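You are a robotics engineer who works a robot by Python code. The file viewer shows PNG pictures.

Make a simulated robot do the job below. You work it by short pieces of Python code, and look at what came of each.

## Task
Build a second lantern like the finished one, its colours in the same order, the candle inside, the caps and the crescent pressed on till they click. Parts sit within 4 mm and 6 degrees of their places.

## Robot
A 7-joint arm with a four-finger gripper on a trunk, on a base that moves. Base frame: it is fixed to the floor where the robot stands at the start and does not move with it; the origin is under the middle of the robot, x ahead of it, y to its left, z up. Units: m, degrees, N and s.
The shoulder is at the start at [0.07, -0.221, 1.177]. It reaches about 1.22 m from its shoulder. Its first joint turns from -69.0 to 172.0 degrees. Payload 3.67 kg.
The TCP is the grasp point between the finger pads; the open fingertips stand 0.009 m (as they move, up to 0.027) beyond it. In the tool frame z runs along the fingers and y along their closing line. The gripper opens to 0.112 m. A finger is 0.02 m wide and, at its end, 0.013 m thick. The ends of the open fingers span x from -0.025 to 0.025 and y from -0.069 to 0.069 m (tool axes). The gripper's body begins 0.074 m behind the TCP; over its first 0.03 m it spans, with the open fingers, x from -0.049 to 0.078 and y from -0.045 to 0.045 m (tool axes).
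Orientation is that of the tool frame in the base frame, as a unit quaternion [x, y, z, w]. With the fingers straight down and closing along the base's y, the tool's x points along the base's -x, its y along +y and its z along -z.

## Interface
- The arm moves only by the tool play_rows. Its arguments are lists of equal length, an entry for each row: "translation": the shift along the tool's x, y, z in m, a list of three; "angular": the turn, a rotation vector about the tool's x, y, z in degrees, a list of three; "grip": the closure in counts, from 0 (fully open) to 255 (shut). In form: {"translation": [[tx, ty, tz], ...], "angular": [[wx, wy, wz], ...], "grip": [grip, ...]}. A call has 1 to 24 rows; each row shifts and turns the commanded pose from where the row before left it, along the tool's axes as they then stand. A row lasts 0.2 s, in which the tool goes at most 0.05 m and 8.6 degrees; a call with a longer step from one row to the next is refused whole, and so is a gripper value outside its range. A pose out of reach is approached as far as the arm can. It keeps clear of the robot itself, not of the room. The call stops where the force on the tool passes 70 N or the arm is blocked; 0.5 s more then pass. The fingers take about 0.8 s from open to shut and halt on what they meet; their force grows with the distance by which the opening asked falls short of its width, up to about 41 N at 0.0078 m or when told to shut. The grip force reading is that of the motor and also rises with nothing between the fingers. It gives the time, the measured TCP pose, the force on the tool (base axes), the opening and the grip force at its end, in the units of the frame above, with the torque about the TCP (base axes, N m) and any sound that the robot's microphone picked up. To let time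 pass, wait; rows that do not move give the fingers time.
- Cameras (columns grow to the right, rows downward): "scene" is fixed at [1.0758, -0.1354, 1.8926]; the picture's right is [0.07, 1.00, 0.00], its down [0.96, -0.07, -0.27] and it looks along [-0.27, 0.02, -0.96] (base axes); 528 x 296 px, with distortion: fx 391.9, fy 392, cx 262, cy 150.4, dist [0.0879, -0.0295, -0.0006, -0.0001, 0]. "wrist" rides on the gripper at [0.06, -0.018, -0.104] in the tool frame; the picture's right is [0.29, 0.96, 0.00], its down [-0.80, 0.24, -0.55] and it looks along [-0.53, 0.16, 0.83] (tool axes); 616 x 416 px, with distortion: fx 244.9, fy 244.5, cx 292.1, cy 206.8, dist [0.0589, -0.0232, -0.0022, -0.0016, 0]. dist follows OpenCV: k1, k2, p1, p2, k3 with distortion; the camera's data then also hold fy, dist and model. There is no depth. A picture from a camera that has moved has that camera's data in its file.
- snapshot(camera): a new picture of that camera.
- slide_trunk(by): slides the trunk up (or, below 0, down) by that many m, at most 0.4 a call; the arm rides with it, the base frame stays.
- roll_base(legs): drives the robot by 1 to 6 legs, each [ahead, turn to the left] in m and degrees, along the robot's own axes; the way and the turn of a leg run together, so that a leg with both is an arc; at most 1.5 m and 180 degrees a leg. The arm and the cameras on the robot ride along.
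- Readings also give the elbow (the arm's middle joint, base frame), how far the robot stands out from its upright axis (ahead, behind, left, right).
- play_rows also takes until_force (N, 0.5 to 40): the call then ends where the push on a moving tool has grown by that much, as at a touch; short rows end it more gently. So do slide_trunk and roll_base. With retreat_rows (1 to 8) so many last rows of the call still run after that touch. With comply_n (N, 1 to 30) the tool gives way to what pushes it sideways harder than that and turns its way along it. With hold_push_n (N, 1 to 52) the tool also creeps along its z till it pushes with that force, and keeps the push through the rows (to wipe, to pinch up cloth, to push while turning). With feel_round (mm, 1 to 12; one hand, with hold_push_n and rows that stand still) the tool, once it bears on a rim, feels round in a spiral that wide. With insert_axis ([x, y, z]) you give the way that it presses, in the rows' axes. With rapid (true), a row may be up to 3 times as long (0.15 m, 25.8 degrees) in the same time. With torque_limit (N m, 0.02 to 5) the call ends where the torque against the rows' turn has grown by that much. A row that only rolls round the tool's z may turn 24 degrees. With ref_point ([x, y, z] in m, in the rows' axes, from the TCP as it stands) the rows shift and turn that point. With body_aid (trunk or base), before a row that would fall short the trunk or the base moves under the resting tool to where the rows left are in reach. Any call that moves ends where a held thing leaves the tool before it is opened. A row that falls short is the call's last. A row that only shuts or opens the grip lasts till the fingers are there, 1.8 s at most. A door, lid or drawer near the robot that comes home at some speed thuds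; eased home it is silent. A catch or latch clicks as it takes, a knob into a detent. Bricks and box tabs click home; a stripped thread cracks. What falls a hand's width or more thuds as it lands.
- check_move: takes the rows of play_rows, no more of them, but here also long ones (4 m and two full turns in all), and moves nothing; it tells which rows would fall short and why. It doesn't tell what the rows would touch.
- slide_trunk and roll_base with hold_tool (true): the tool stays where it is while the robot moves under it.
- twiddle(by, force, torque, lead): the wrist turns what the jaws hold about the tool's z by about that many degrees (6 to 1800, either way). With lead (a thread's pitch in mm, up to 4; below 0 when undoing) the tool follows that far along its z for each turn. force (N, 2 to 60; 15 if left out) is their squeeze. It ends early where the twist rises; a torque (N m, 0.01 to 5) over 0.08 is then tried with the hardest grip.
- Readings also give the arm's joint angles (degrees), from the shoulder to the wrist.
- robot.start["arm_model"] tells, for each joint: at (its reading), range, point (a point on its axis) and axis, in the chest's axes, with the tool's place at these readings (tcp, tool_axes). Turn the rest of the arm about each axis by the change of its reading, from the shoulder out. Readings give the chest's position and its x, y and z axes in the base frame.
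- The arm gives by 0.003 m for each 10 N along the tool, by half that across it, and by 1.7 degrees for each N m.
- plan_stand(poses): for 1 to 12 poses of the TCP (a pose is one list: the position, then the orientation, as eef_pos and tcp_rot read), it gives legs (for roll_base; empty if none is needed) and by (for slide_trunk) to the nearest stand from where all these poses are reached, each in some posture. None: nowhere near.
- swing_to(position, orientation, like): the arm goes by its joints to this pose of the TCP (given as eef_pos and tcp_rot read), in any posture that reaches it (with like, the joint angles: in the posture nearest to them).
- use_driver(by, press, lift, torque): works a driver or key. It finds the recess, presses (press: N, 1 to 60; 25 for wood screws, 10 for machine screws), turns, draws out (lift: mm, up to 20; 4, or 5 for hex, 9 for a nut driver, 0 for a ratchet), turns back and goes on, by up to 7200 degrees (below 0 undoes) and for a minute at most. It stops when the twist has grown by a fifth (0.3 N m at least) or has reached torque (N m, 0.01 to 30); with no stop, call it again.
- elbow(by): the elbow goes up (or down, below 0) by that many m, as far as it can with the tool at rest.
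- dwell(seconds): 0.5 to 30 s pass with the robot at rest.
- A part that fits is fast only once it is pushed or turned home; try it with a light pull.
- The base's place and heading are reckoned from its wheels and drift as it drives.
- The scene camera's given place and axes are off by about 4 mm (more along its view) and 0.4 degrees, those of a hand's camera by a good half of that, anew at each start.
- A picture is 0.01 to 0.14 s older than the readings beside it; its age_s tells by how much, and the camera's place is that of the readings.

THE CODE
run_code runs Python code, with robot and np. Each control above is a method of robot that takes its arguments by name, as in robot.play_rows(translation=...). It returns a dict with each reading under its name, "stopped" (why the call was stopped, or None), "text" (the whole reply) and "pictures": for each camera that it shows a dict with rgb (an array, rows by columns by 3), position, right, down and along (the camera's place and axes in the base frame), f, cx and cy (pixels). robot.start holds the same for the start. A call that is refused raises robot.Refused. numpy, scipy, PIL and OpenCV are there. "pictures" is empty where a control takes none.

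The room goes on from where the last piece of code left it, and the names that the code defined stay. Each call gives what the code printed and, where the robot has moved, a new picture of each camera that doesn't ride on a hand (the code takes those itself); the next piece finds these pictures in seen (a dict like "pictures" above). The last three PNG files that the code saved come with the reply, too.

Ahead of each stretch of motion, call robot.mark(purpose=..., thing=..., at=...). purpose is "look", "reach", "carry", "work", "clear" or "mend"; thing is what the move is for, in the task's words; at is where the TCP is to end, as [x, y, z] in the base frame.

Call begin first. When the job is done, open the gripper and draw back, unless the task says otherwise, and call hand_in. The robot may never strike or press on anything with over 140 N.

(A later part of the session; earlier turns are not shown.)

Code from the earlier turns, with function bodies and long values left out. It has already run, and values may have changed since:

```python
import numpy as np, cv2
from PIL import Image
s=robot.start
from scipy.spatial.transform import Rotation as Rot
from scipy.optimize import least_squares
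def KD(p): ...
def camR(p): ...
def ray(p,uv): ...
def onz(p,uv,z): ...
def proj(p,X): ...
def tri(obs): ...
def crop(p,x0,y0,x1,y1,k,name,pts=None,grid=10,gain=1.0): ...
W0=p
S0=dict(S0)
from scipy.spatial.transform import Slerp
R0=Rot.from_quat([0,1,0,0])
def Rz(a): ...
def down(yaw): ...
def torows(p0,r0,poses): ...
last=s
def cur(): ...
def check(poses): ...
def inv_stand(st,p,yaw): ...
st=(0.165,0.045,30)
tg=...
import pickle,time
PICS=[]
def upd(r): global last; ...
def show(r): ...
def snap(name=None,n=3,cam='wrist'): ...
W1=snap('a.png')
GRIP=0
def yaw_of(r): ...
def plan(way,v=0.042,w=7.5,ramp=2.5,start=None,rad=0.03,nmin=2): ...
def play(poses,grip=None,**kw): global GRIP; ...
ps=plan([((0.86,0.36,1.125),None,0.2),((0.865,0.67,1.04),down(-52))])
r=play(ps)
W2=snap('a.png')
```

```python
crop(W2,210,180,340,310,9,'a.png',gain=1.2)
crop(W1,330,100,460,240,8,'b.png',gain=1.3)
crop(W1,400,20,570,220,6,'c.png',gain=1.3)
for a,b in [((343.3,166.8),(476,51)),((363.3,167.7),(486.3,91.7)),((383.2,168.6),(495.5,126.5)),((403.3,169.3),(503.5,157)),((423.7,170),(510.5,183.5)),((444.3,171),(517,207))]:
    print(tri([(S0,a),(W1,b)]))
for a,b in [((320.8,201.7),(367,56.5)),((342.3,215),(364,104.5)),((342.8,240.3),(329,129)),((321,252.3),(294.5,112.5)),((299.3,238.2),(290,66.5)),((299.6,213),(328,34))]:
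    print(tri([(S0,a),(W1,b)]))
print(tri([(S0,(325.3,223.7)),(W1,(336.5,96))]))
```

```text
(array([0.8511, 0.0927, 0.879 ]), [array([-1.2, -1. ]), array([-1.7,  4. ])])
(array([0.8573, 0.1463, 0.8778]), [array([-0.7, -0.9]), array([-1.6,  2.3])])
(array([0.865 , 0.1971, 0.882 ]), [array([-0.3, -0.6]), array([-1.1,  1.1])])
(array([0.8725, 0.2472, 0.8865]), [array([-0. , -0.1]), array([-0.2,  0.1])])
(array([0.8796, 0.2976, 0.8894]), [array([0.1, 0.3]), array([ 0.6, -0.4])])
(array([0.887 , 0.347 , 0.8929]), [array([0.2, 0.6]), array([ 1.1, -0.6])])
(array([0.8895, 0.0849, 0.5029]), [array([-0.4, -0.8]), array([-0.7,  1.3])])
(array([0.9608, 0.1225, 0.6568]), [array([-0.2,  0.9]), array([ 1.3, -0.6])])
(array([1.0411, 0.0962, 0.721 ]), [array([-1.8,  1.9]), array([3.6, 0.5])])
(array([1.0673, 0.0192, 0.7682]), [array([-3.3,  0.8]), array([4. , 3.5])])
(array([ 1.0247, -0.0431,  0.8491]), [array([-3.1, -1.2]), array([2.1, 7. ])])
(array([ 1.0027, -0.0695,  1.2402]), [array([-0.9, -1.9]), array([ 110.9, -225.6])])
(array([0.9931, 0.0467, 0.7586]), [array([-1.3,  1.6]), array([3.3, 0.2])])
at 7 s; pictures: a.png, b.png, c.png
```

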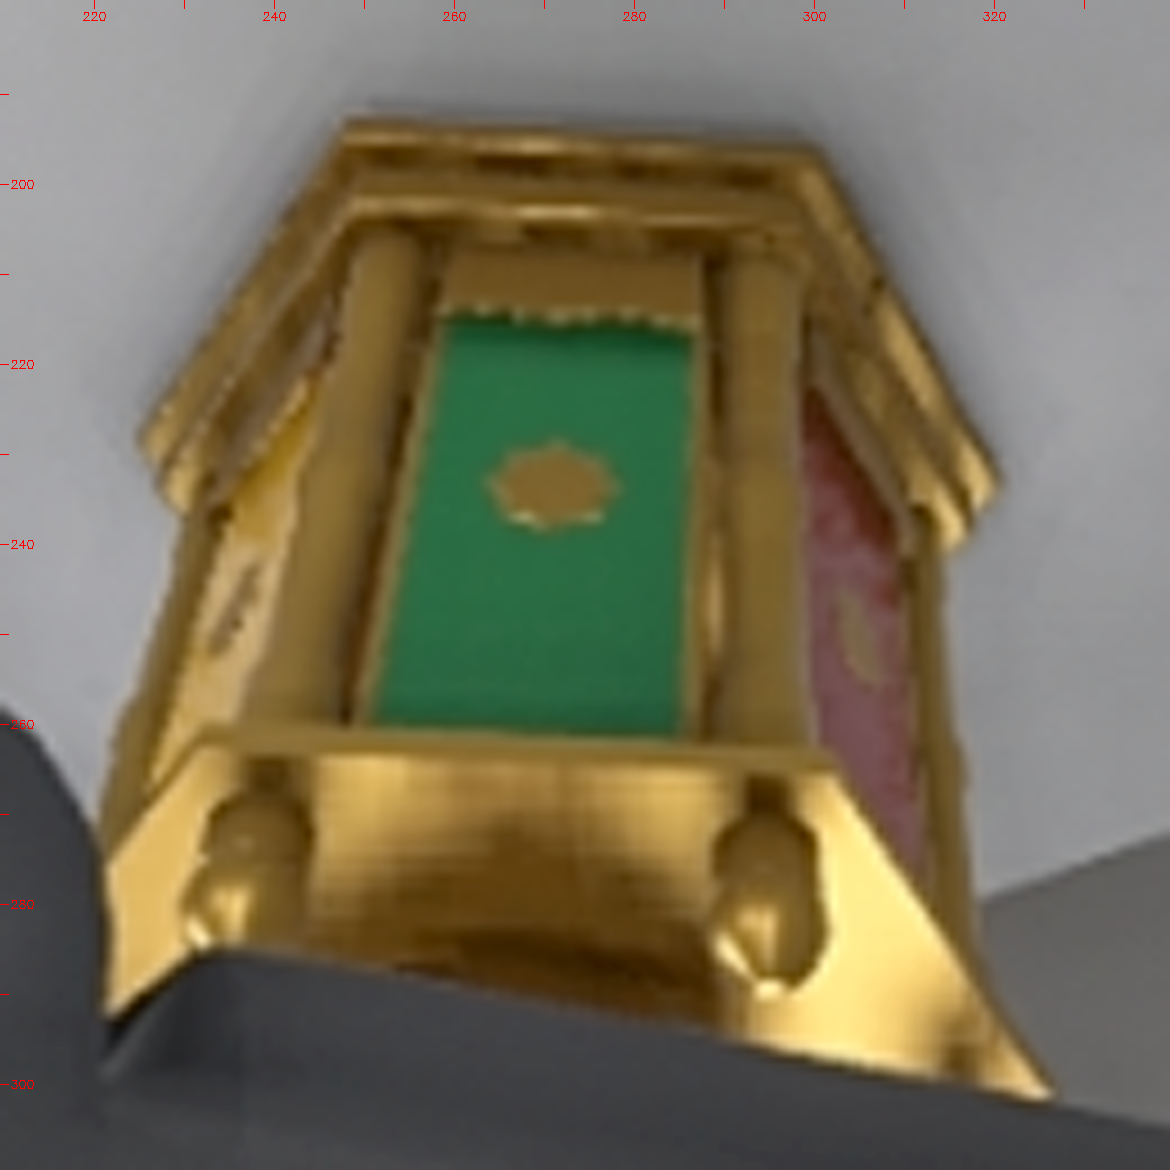

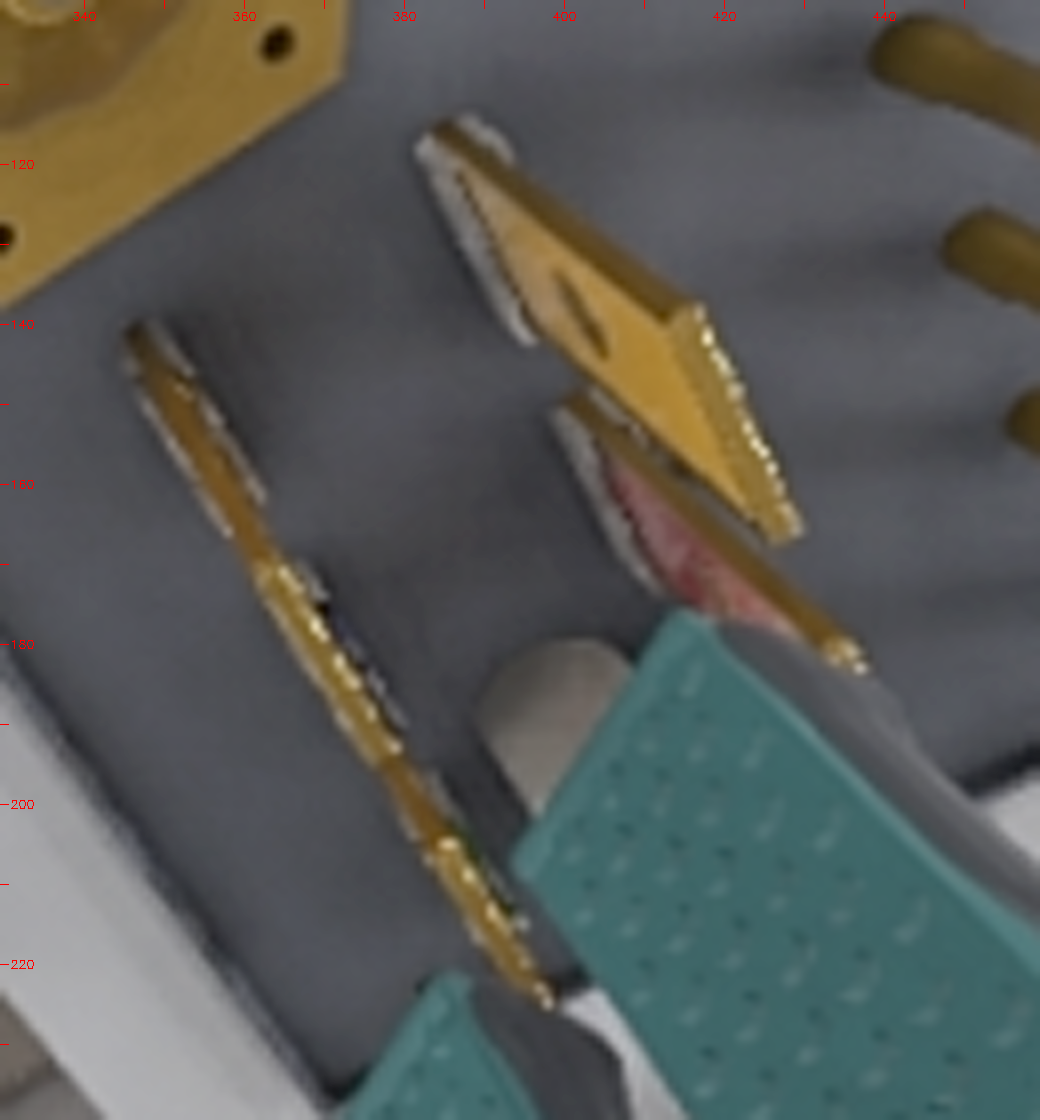

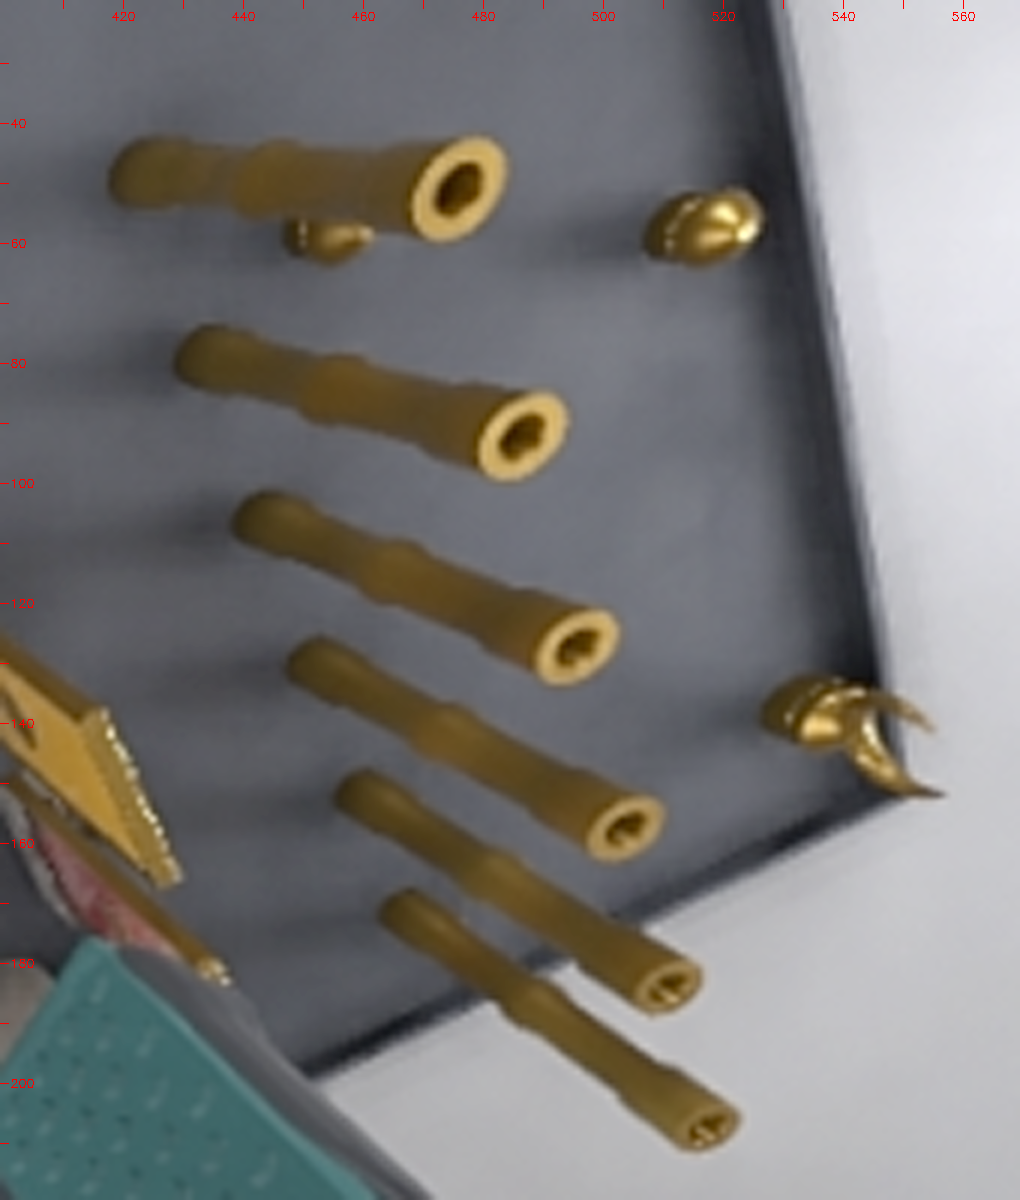

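```python
ps=plan([((0.86,0.48,1.06),None,0.15),((0.90,0.30,1.04),down(-6))])
robot.mark(purpose='reach',thing='the candle',at=[1.0,0.29,0.84])
r=play(ps)
print(r['joint angles'],r['chest position'])
W3=snap('a.png')
```

```text
t 9.3 p [0.9018, 0.3012, 1.0391] rpy [ 0.11  0.12 -5.62] F [0.4, 0.3, -0.4] T [0.03, 0.0, -0.02] w 0.112 gf 0.1 stop None ["joints allow a turn about the tool's z of: [140.0, -260.0]"]
[139.5, 15.0, 23.6, 99.2, -34.4, -51.1, 68.6] [0.166, 0.0452, 1.1778]
pic 2
at 9 s; pictures: scene, a.png
```

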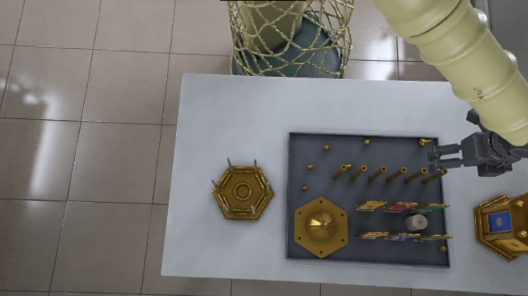

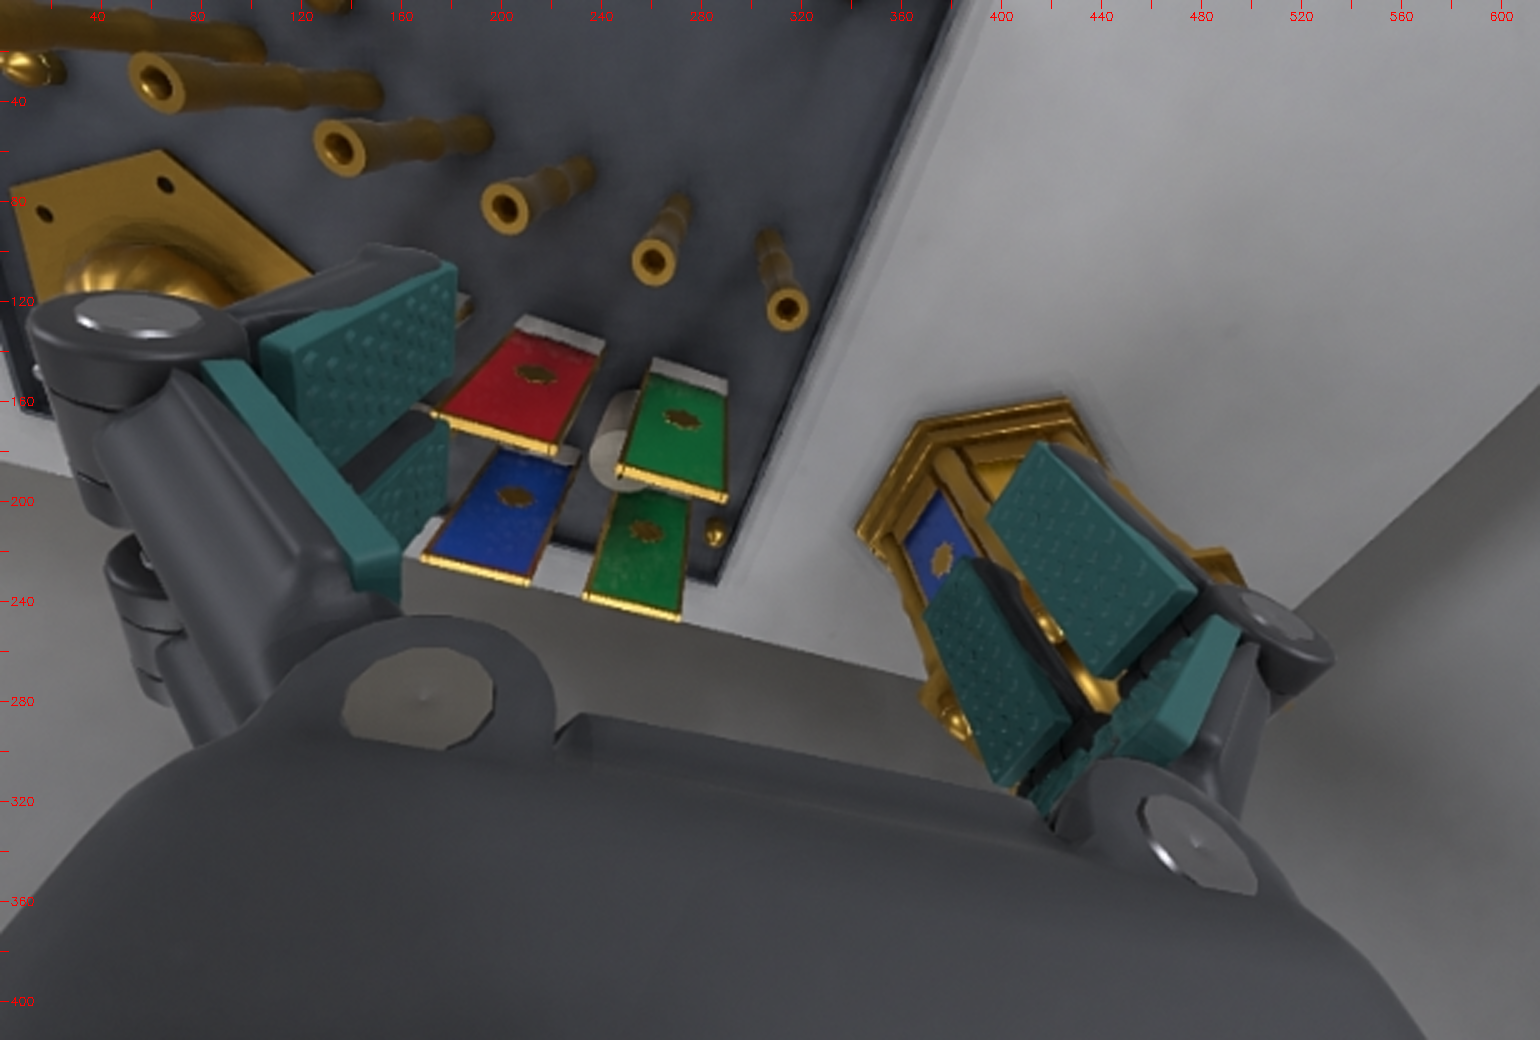

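```python
W0['tcp']=np.array(s['eef_pos']);W0['q']=np.array(s['tcp_rot'])
for p in [W0,W1,W2,W3]:
    R=Rot.from_quat(p['q']);print(R.inv().apply(p['position']-p['tcp']),(R.inv()*Rot.from_matrix(camR(p))).as_rotvec(degrees=True))
r=robot.snapshot(camera='wrist');print(r.keys(),r['pictures']['wrist']['position'],W3['position'],repr(W3['right'].tolist()))
crop(W3,160,110,310,260,8,'a.png',gain=1.2)
crop(W3,0,0,330,140,4,'b.png',gain=1.2)
```

```text
[ 0.0616 -0.0185 -0.1044] [-28.7871 -21.3668  71.0917]
[ 0.062  -0.0187 -0.1041] [-28.9127 -21.559   70.9756]
[ 0.0616 -0.0202 -0.1035] [-28.9153 -21.447   70.8954]
[ 0.0622 -0.0188 -0.1051] [-28.8601 -21.5261  70.9886]
dict_keys(['stopped', 'text', 'taken', 'pictures']) [0.8383 0.2884 1.1443] [0.8383 0.2884 1.1443] [-0.1932, 0.9811, 0.0014]
at 9 s; pictures: a.png, b.png
```

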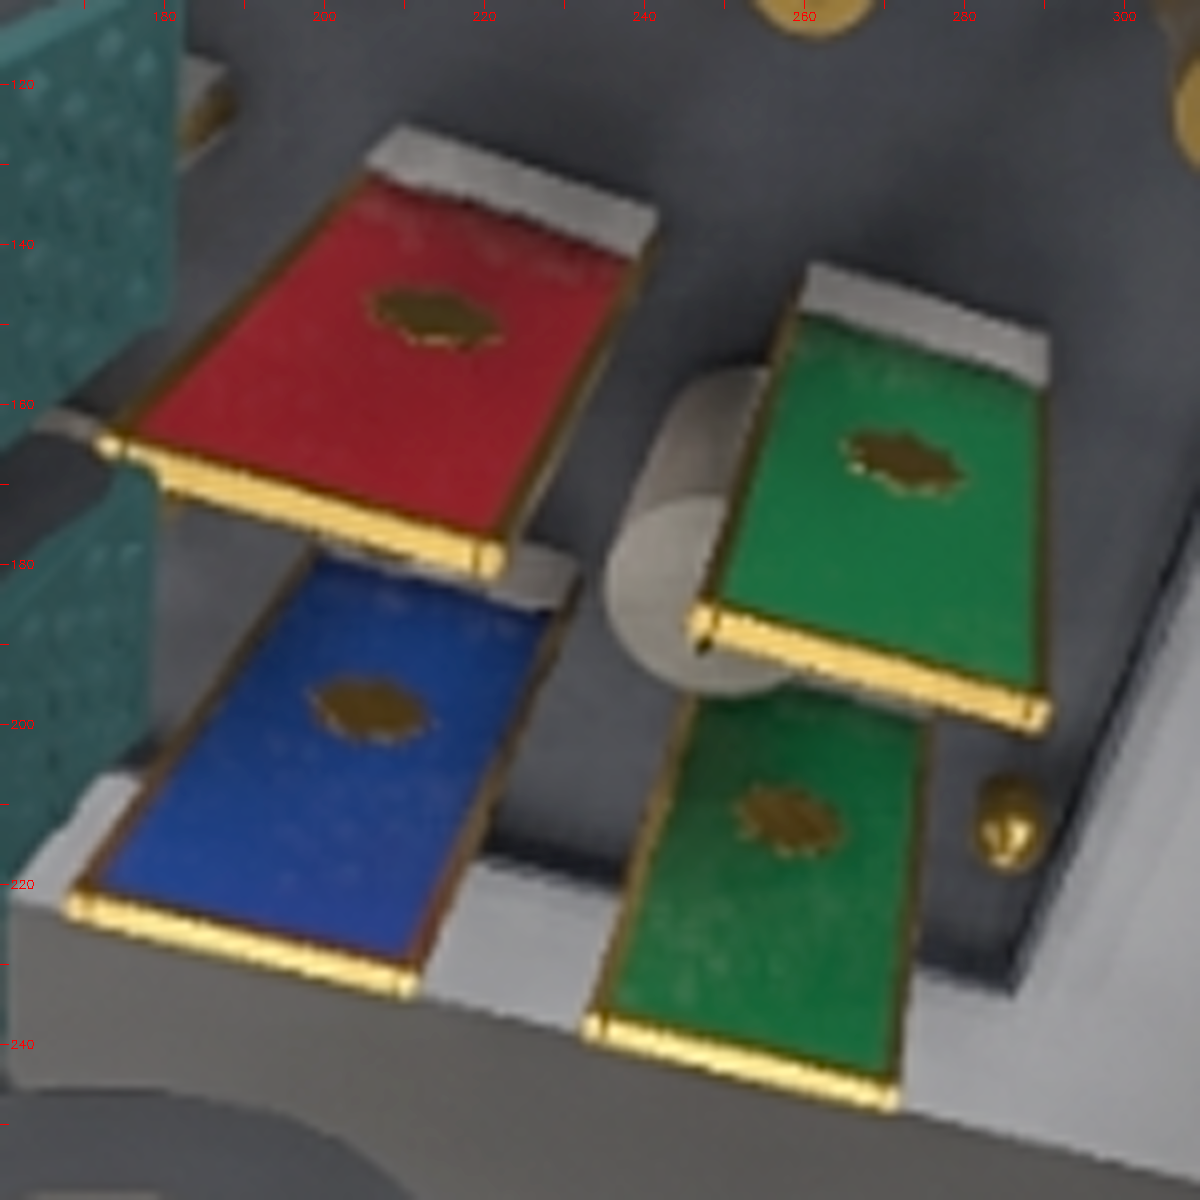

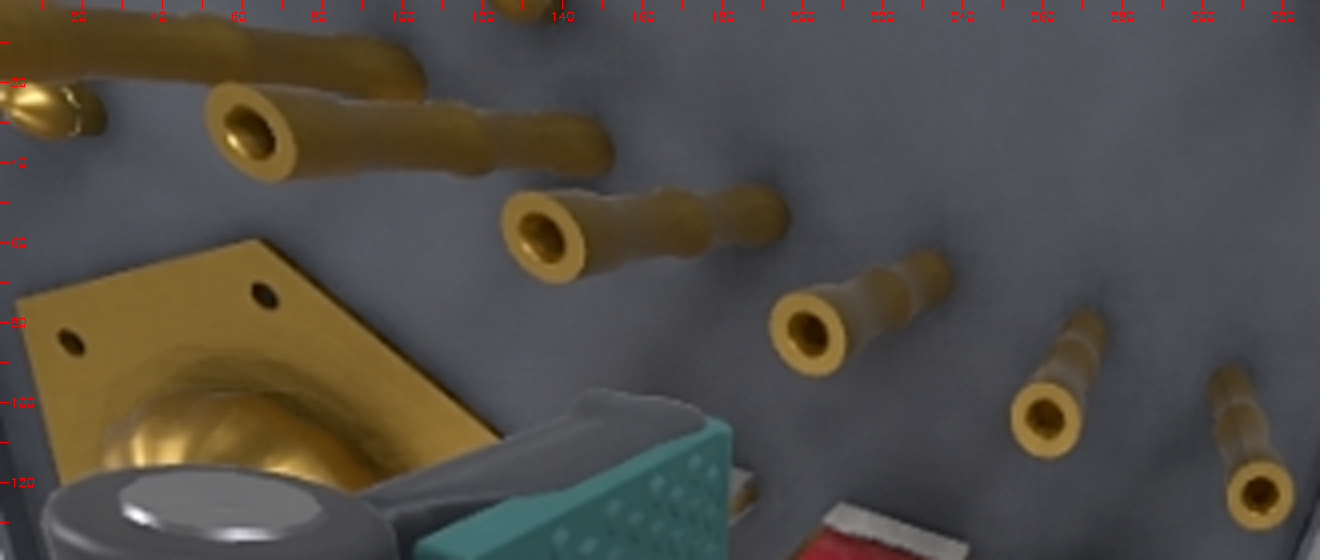

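```python
from scipy.ndimage import map_coordinates, gaussian_filter
def samp(im,uv):
    uv=np.array(uv,float)
    return np.stack([map_coordinates(im[...,c].astype(float),[uv[...,1],uv[...,0]],order=3,mode='nearest') for c in range(3)],-1)
def circ(c,r,n=48):
    a=np.linspace(0,2*np.pi,n,endpoint=False);return np.array(c)+r*np.c_[np.cos(a),np.sin(a),0*a]
def fit_circle(p,uv,z,r,sign=1,srch=2.5,wt=(1,1,0),fixr=False,verbose=False,n=48):
    """fit a level circle at height z; sign=+1: bright inside. returns pixel of its centre, radius, rms"""
    c=onz(p,uv,z);x=np.array([c[0],c[1],r]);g=p['rgb'].astype(float)@np.array(wt,float)
    for it in range(4):
        q=proj(p,circ([x[0],x[1],z],x[2],n));t=np.roll(q,-1,0)-np.roll(q,1,0);nn=np.c_[t[:,1],-t[:,0]];nn/=np.linalg.norm(nn,axis=1,keepdims=True)
        if np.mean(np.sum(nn*(q-q.mean(0)),1))<0: nn=-nn
        d=np.linspace(-srch,srch,41);P=q[:,None]+nn[:,None]*d[None,:,None]
        v=map_coordinates(g,[P[...,1],P[...,0]],order=3,mode='nearest');gr=-sign*np.gradient(v,d,axis=1)
        k=gr.argmax(1);st=gr.max(1);e=q+nn*d[k][:,None];w=np.clip(st/np.percentile(st,60),0,1)*((k>0)&(k<40))
        f=lambda y:w*np.sum((proj(p,circ([y[0],y[1],z],r if fixr else y[2],n))-e)*nn,1)
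        o=least_squares(f,x,loss='soft_l1',f_scale=0.2,x_scale=1e-3);x=o.x
        if fixr:x[2]=r
        srch=max(1.2,srch*.7)
    return proj(p,[x[0],x[1],z]),x[2],np.sqrt(np.mean(o.fun**2))
OBS=[]  # (picture, name, uv, sigma)
def add(p,name,uv,sg=0.4):
    global OBS
    OBS=[o for o in OBS if not(o[0] is p and o[1]==name)]+[(p,name,np.array(uv,float),sg)]
for p,L in [(W1,{0:(476,51),1:(486.3,91.7),2:(495.5,126.5),3:(503.5,157),4:(510.5,183.5),5:(517,207)}),(W3,{1:(62,32.5),2:(135,58.5),3:(201.5,82.5),4:(261,104),5:(314.3,123)})]:
    for k,uv in L.items():
        q,rr,e=fit_circle(p,uv,0.9,0.008);print(k,q,round(rr,5),round(e,2));add(p,'T%d'%k,q,0.25)
for k,uv in enumerate([(343.3,166.8),(363.3,167.7),(383.2,168.6),(403.3,169.3),(423.7,170),(444.3,171)]):
    q,rr,e=fit_circle(S0,uv,0.9,0.004,sign=-1,srch=1.2);print(k,q,round(rr,5),round(e,2));add(S0,'T%d'%k,q,0.3)
for p,L in [(W1,{0:(367,56.5),1:(364,104.5),2:(329,129),3:(294.5,112.5),4:(290,66.5),5:(328,34)}),(W3,{0:(65.5,73.5),5:(17.3,85)}),(S0,dict(enumerate([(320.8,201.7),(342.3,215),(342.8,240.3),(321,252.3),(299.3,238.2),(299.6,213)])))]:
    for k,uv in L.items():
        q,rr,e=fit_circle(p,uv,0.775,0.0038,sign=-1,srch=1.5);print('H',k,q,round(rr,5),round(e,2));add(p,'H%d'%k,q,0.25)
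# pane top ends (a: -y end, b: +y end); rows: N near, F far
add(W3,'N1a',(172,164.7),.6);add(W3,'N1b',(222.5,179.5),.5);add(W3,'N2a',(245.7,186.8),.5);add(W3,'N2b',(290.6,199.2),.5)
add(W3,'F1a',(167.7,222.3),.5);add(W3,'F1b',(211.5,232.7),.5);add(W3,'F2a',(232.7,237.6),.5);add(W3,'F2b',(272,246.8),.5)
add(W1,'N0a',(414.7,138.7),.6);add(W1,'N0b',(428,166.5),.6);add(W1,'F0a',(363,170),.7);add(W1,'F0b',(378.8,195),.7)
add(W1,'N1a',(433.6,180),.7);add(W1,'F1a',(384.5,205),.7)
add(S0,'N0a',(365.5,201.3),.7);add(S0,'N0b',(386.7,202),.7);add(S0,'N1a',(396.3,202.5),.7);add(S0,'N1b',(417.7,203.5),.7);add(S0,'N2a',(427.5,204),.7);add(S0,'N2b',(449,205),.7)
add(S0,'F0a',(366.7,232),.7);add(S0,'F0b',(388.3,232.7),.7);add(S0,'F1a',(398.2,233.5),.7);add(S0,'F1b',(420,234.3),.7);add(S0,'F2a',(430.3,235),.7);add(S0,'F2b',(452,236.2),.7)
add(S0,'wick',(420.1,221),.5);add(W3,'wick',(247.4,190),.7)
add(W3,'tr2',(286.3,233.7),.6);add(S0,'tr2',(449.3,267.3),.6);add(W1,'tr3',(248.5,69.3),.6);add(S0,'tr3',(286,258),.6)
def corr(p,x):
    q=dict(p);M=camR(p)
    q['position']=np.array(p['position'])+M@x[:3];M=M@Rot.from_rotvec(x[3:6]).as_matrix()
    q['right'],q['down'],q['along']=M.T;return q
HE=np.zeros(6);SC=np.zeros(6)
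def C(p): return corr(p,SC if p['f']>300 else HE)
PT={}
def BA(verbose=True,pp=0.0003,pr=0.0005):
    global HE,SC
    names=sorted({o[1] for o in OBS if sum(b[1]==o[1] for b in OBS)>1});ob=[o for o in OBS if o[1] in names]
    pics=[]
    for o in ob:
        if not any(o[0] is q for q in pics): pics.append(o[0])
    X0=[PT[n] if n in PT else tri([(C(o[0]),o[2]) for o in ob if o[1]==n])[0] for n in names]
    grp=[([names.index(o[1]) for o in ob if o[0] is q],np.array([o[2] for o in ob if o[0] is q]),np.array([o[3] for o in ob if o[0] is q])) for q in pics]
    m=len(pics)
    def f(x):
        X=x[12+6*m:].reshape(-1,3);r=[x[:3]/.0025,x[3:6]/.004,x[6:9]/.008,x[9:12]/.01]
        for i,q in enumerate(pics):
            d=x[12+6*i:18+6*i];r+=[d[:3]/pp,d[3:]/pr]
            c=corr(q,(x[6:12] if q['f']>300 else x[:6])+d);ix,uv,sg=grp[i]
            r.append(((proj(c,X[ix]).reshape(-1,2)-uv)/sg[:,None]).ravel())
        return np.concatenate(r)
    o=least_squares(f,np.r_[HE,SC,np.zeros(6*m),np.ravel(X0)],x_scale=1e-3,loss='soft_l1',f_scale=2)
    x=o.x;HE=x[:6];SC=x[6:12];X=x[12+6*m:].reshape(-1,3);sd=np.sqrt(np.diag(np.linalg.inv(o.jac.T@o.jac)))
    for n,v in zip(names,X):PT[n]=v
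    print('chi2',2*o.cost,'dof',2*len(ob)-3*len(names));print('HE',HE*1e3,'sd',sd[:6]*1e3);print('SC',SC*1e3)
    if verbose:
        for i,n in enumerate(names): print(n,X[i],np.round(sd[12+6*m+3*i:15+6*m+3*i]*1e3,1),[np.round(proj(C(o[0]),X[i])-o[2],1).tolist() for o in ob if o[1]==n])
BA()
```

```text
0 [475.9886  51.2035] 0.00787 0.08
1 [486.5998  92.4389] 0.00787 0.1
2 [495.7165 127.5104] 0.0078 0.09
3 [503.8198 157.7495] 0.0078 0.08
4 [510.549  183.7488] 0.00645 0.08
5 [517.3624 206.8738] 0.00643 0.16
1 [62.0956 32.7469] 0.00799 0.09
2 [135.3645  59.0267] 0.00799 0.13
3 [201.5283  83.2642] 0.00799 0.11
4 [260.9192 104.7238] 0.00798 0.09
5 [314.6146 123.5735] 0.00795 0.12
0 [343.327  166.9576] 0.00324 0.09
1 [363.2186 167.7854] 0.00321 0.05
2 [383.1384 168.5381] 0.00323 0.07
3 [403.3413 169.3607] 0.00327 0.1
4 [423.7568 170.0513] 0.0033 0.06
5 [445.233  170.8942] 0.00526 0.16
H 0 [367.293   56.9414] 0.00382 0.13
H 1 [364.2619 105.0278] 0.00355 0.08
H 2 [329.2874 129.4189] 0.0036 0.08
H 3 [294.5675 112.9526] 0.00382 0.07
H 4 [290.3587  66.6852] 0.00372 0.08
H 5 [328.0795  34.3826] 0.00369 0.08
H 0 [65.6809 73.5808] 0.00378 0.07
H 5 [17.3681 85.2286] 0.00386 0.11
H 0 [320.536  201.4851] 0.00301 0.02
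H 1 [341.7881 214.646 ] 0.00304 0.06
H 2 [342.3523 239.8436] 0.00297 0.08
H 3 [320.6709 251.8268] 0.00318 0.05
H 4 [299.0105 237.8758] 0.00335 0.06
H 5 [299.306  212.6999] 0.00304 0.05
chi2 19.871970921278063 dof 45
HE [ 0.0203  0.6731  0.514  -1.5659  5.4515  0.7996] sd [1.9007 2.4264 2.2938 3.6222 2.2583 2.8728]
SC [-4.1299 -3.6706  0.3936 -2.4348 -6.0926 14.8006]
F0a [1.0279 0.1083 0.9186] [2.1 3.4 6.7] [[-0.0, 0.0], [0.0, -0.1]]
F0b [1.0338 0.1588 0.9187] [2.  3.3 5.6] [[0.1, 0.0], [-0.0, 0.1]]
F1a [1.0375 0.1834 0.9147] [1.9 1.6 3. ] [[0.0, -0.0], [0.1, -0.1], [0.1, 0.2]]
F1b [1.0423 0.2329 0.9166] [2.3 1.6 3.4] [[0.0, 0.0], [-0.1, -0.1]]
F2a [1.046  0.2577 0.9158] [2.3 1.5 3.4] [[-0.0, -0.1], [0.2, 0.1]]
F2b [1.0521 0.3068 0.9159] [2.3 1.5 3.5] [[-0.0, -0.0], [0.1, 0.0]]
H0 [0.93   0.0263 0.7917] [2.5 2.1 3.2] [[0.0, -0.1], [0.0, 0.1], [0.1, -0.0]]
H1 [0.9713 0.0788 0.7971] [2.3 2.7 6.8] [[0.0, 0.0], [-0.0, -0.0]]
H2 [1.0383 0.0712 0.7944] [2.1 2.3 5.9] [[0.0, 0.0], [-0.0, 0.0]]
H3 [1.0647 0.0093 0.7918] [2.2 2.2 6.4] [[0.0, 0.0], [-0.1, 0.0]]
H4 [ 1.0238 -0.0446  0.7896] [2.3 2.3 9.5] [[0.0, 0.0], [-0.0, -0.0]]
H5 [ 0.9562 -0.0362  0.7916] [2.5 2.3 3.2] [[0.1, -0.1], [0.1, 0.1], [0.1, -0.0]]
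N0a [0.9549 0.1171 0.9182] [2.4 3.7 6.7] [[0.1, 0.0], [0.0, 0.1]]
N0b [0.9597 0.1699 0.9126] [2.2 3.6 5.5] [[0.0, 0.0], [-0.0, 0.0]]
N1a [0.963  0.193  0.9142] [2.1 1.8 3. ] [[0.1, 0.3], [0.2, -0.8], [0.3, 0.0]]
N1b [0.969  0.2424 0.9151] [2.3 1.7 3.6] [[0.0, 0.0], [-0.2, -0.1]]
N2a [0.9728 0.2665 0.9152] [2.3 1.7 3.7] [[-0.0, -0.1], [0.3, 0.2]]
N2b [0.9787 0.3162 0.9156] [2.4 1.6 3.8] [[-0.0, -0.0], [0.1, 0.0]]
T0 [0.8635 0.075  0.9176] [2.8 2.4 4.1] [[0.0, 0.1], [-0.1, -0.1]]
T1 [0.8696 0.1248 0.9171] [2.4 2.  2.8] [[-0.0, 0.1], [0.0, 0.0], [-0.0, -0.2]]
T2 [0.8759 0.1741 0.9173] [2.3 1.9 2.8] [[0.0, -0.0], [0.0, 0.1], [0.1, -0.1]]
T3 [0.8821 0.2233 0.9176] [2.3 1.8 2.8] [[0.0, -0.1], [0.0, 0.1], [0.1, -0.1]]
T4 [0.8885 0.2725 0.9171] [2.2 1.8 2.9] [[0.0, 0.1], [-0.0, -0.0], [-0.0, 0.2]]
T5 [0.8945 0.3219 0.9176] [2.2 1.7 2.9] [[0.0, 0.3], [0.1, -0.1], [-0.8, 0.1]]
tr2 [1.1271 0.3373 0.7955] [2.3 1.6 4.4] [[-0.0, -0.0], [0.1, 0.0]]
tr3 [ 1.073  -0.0862  0.7965] [ 2.7  2.4 10.7] [[0.1, 0.1], [-0.2, -0.1]]
wick [1.0089 0.2632 0.8598] [2.2 1.7 3.9] [[0.6, 0.3], [-0.5, -0.5]]
at 9 s; pictures: none, as the robot has not moved
```

```python
cS=C(S0)
# base: six rod tops and feet, hexagon corners
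tops=[(227.3,157.6),(254.6,159.3),(267,182.5),(252,205.3),(223.7,204.7),(211.8,180.2)]
for h in (0.92,0.93,0.94,0.95,0.96,0.97):
    X=onz(cS,tops,h);print(h,X.mean(0),np.linalg.norm(X-X.mean(0),axis=1).mean())
for z in (0.795,0.8,0.805,0.81):
    q,rr,e=fit_circle(cS,(242.3,191),z,0.019,sign=-1,srch=1.5);print(z,onz(cS,q,z),rr,e)
X=onz(cS,[(231.5,171),(255.3,171.8),(266.6,192.5),(253.5,213.5),(229,211.5),(218.3,190.5)],0.8);print(X.mean(0),np.linalg.norm(X-X.mean(0),axis=1).mean())
print('holes',np.linalg.norm(np.array([PT['H%d'%k] for k in range(6)])[:,:2]-np.mean([PT['H%d'%k] for k in range(6)],0)[:2],axis=1))
# candle
for z in (0.84,0.845,0.85,0.855):
    q,rr,e=fit_circle(cS,(419.5,221.3),z,0.02,srch=1.5);print(z,onz(cS,q,z),rr,e)
c3=C(W3)
pts=np.vstack([proj(c3,circ([1.008,0.264,z],0.02,24)) for z in (0.787,0.847)])
crop(W3,215,140,285,210,14,'a.png',pts=pts,gain=1.3)
print('tube feet',onz(c3,[(147,36),(191,53.5),(232,68),(270.5,83),(307,96.5)],0.787))
print('table edge/corner',tri([(cS,(161.5,275)),(C(W0),(281,250))]))
```

```text
0.92 [ 0.8794 -0.1902  0.92  ] 0.06928086069212536
0.93 [ 0.8814 -0.1896  0.93  ] 0.06856897739627325
0.94 [ 0.8834 -0.1891  0.94  ] 0.06785709410042112
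0.95 [ 0.8853 -0.1886  0.95  ] 0.06714521080456903
0.96 [ 0.8873 -0.1881  0.96  ] 0.06643332750871693
0.97 [ 0.8893 -0.1876  0.97  ] 0.0657214442128648
0.795 [ 0.8822 -0.1901  0.795 ] 0.020156966336294702 0.21788807434213955
0.8 [ 0.883  -0.1899  0.8   ] 0.020068318839878328 0.21678282226211879
0.805 [ 0.8839 -0.1897  0.805 ] 0.019975248035281886 0.2155933479949038
0.81 [ 0.8848 -0.1894  0.81  ] 0.0198949686446001 0.21271809940043393
[ 0.8855 -0.1901  0.8   ] 0.06755101740169857
holes [0.0679 0.0667 0.0675 0.0678 0.0674 0.0677]
0.84 [1.0074 0.2672 0.84  ] 0.019309034315657864 0.13483076775462027
0.845 [1.0077 0.2653 0.845 ] 0.01921419502849331 0.1344048386240443
0.85 [1.008  0.2634 0.85  ] 0.019121548089869652 0.13377479646525625
0.855 [1.0083 0.2614 0.855 ] 0.01903304510870091 0.13458400284387734
tube feet [[0.8701 0.1252 0.787 ]
 [0.8769 0.174  0.787 ]
 [0.8817 0.2229 0.787 ]
 [0.8884 0.2723 0.787 ]
 [0.8945 0.3224 0.787 ]]
table edge/corner (array([ 1.0862, -0.418 ,  0.783 ]), [array([ 1.3, -0.8]), array([-1.4,  0.4])])
at 9 s; pictures: a.png
```

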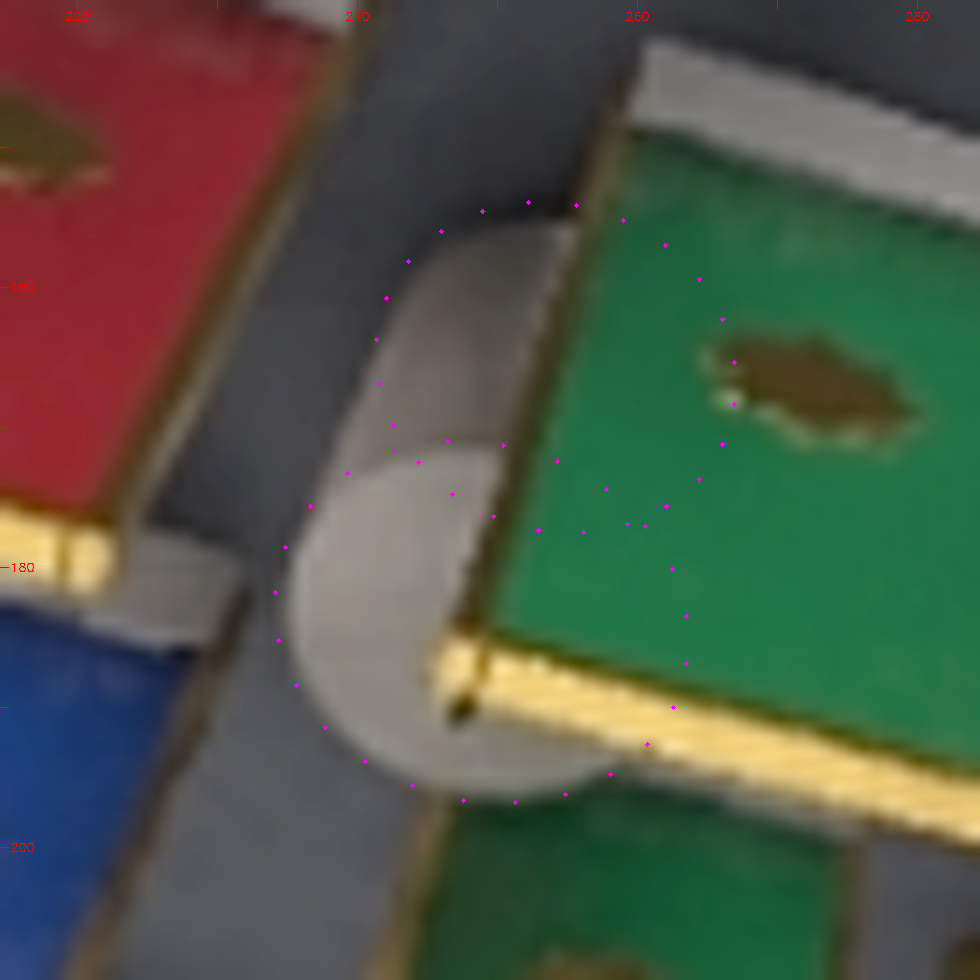

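```python
ps=plan([((1.0,0.267,1.01),None,0.05),((1.008,0.264,0.955),down(-7.2))])
r=play(ps,grip=120)
W4=snap('a.png')
```

```text
t 11.2 p [1.0064, 0.2641, 0.9528] rpy [-0.12  0.11 -7.11] F [0.4, 0.3, -0.2] T [0.0, 0.02, 0.02] w 0.0592 gf 0.1 stop None ["joints allow a turn about the tool's z of: [160.0, -250.0]"]
pic 3
at 11 s; pictures: scene, a.png
```

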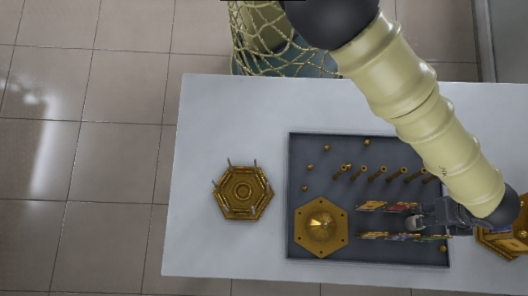

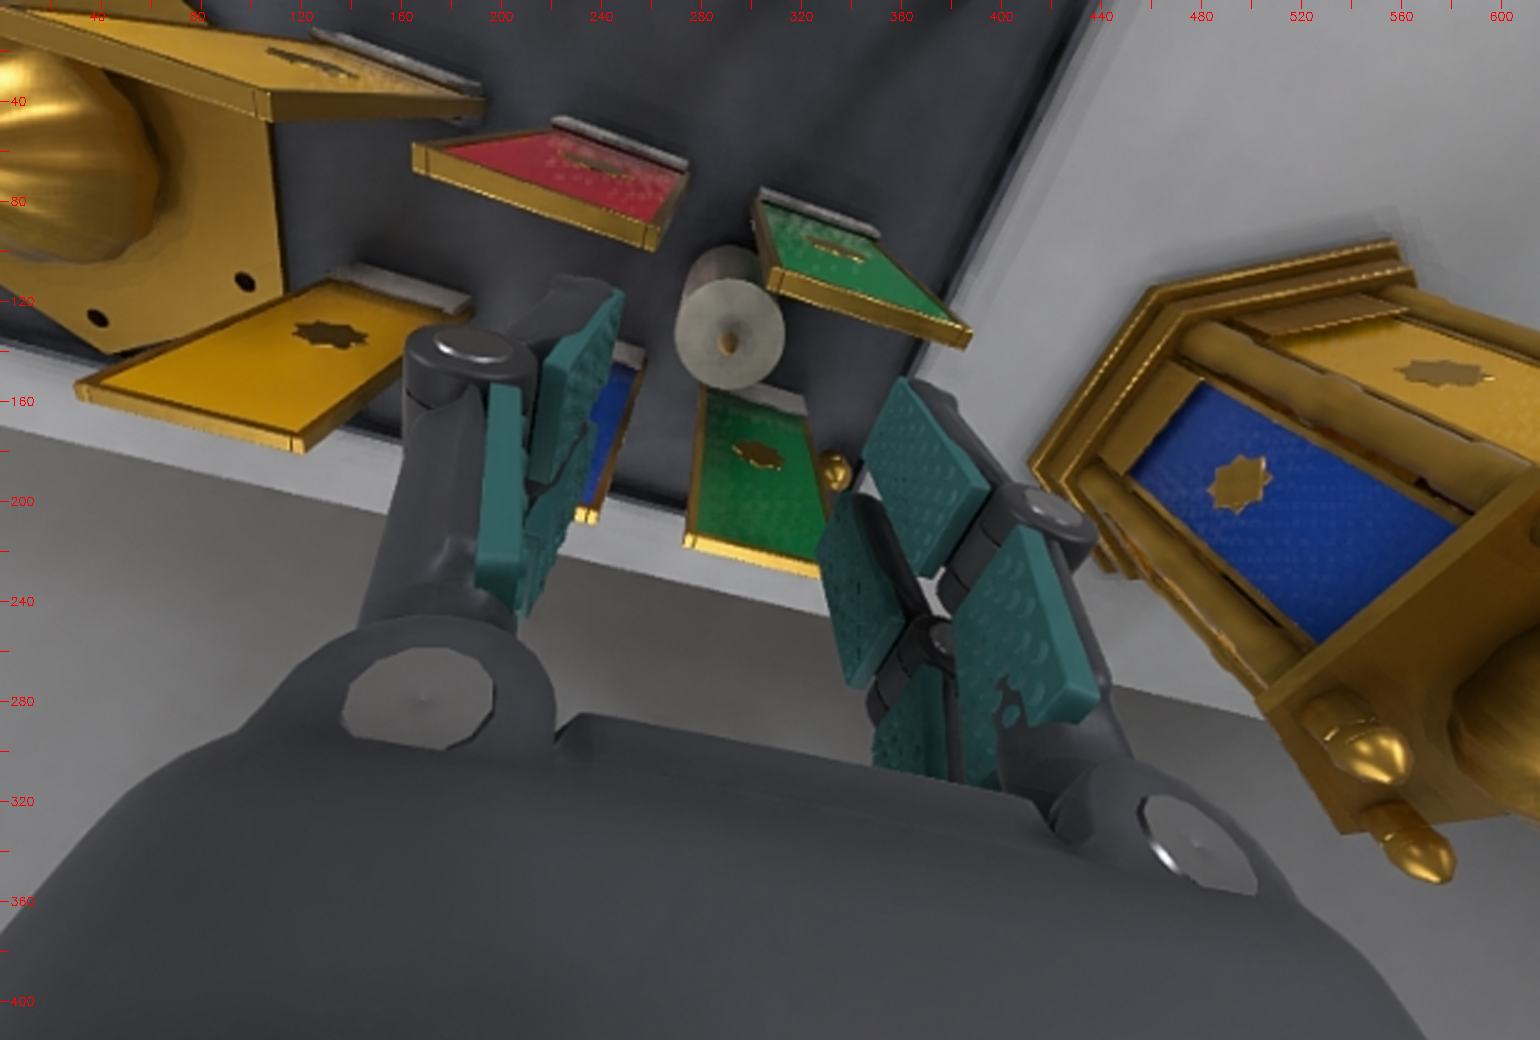

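```python
crop(W4,150,30,400,170,6,'a.png',gain=1.3)
crop(W4,180,100,420,290,6,'b.png',gain=1.6)
im=np.hstack([W2['rgb'][90:330,90:200],W2['rgb'][90:330,350:500]])
crop(W2,90,90,200,230,8,'l.png',gain=1.6);crop(W2,360,165,490,325,7,'r.png',gain=1.6)
Image.fromarray(np.hstack([np.array(Image.open('l.png')),np.array(Image.open('r.png'))])).save('c.png')
import os
for n in 'abc': os.utime(n+'.png');time.sleep(.01)
```

```text
at 11 s; pictures: a.png, b.png, c.png
```

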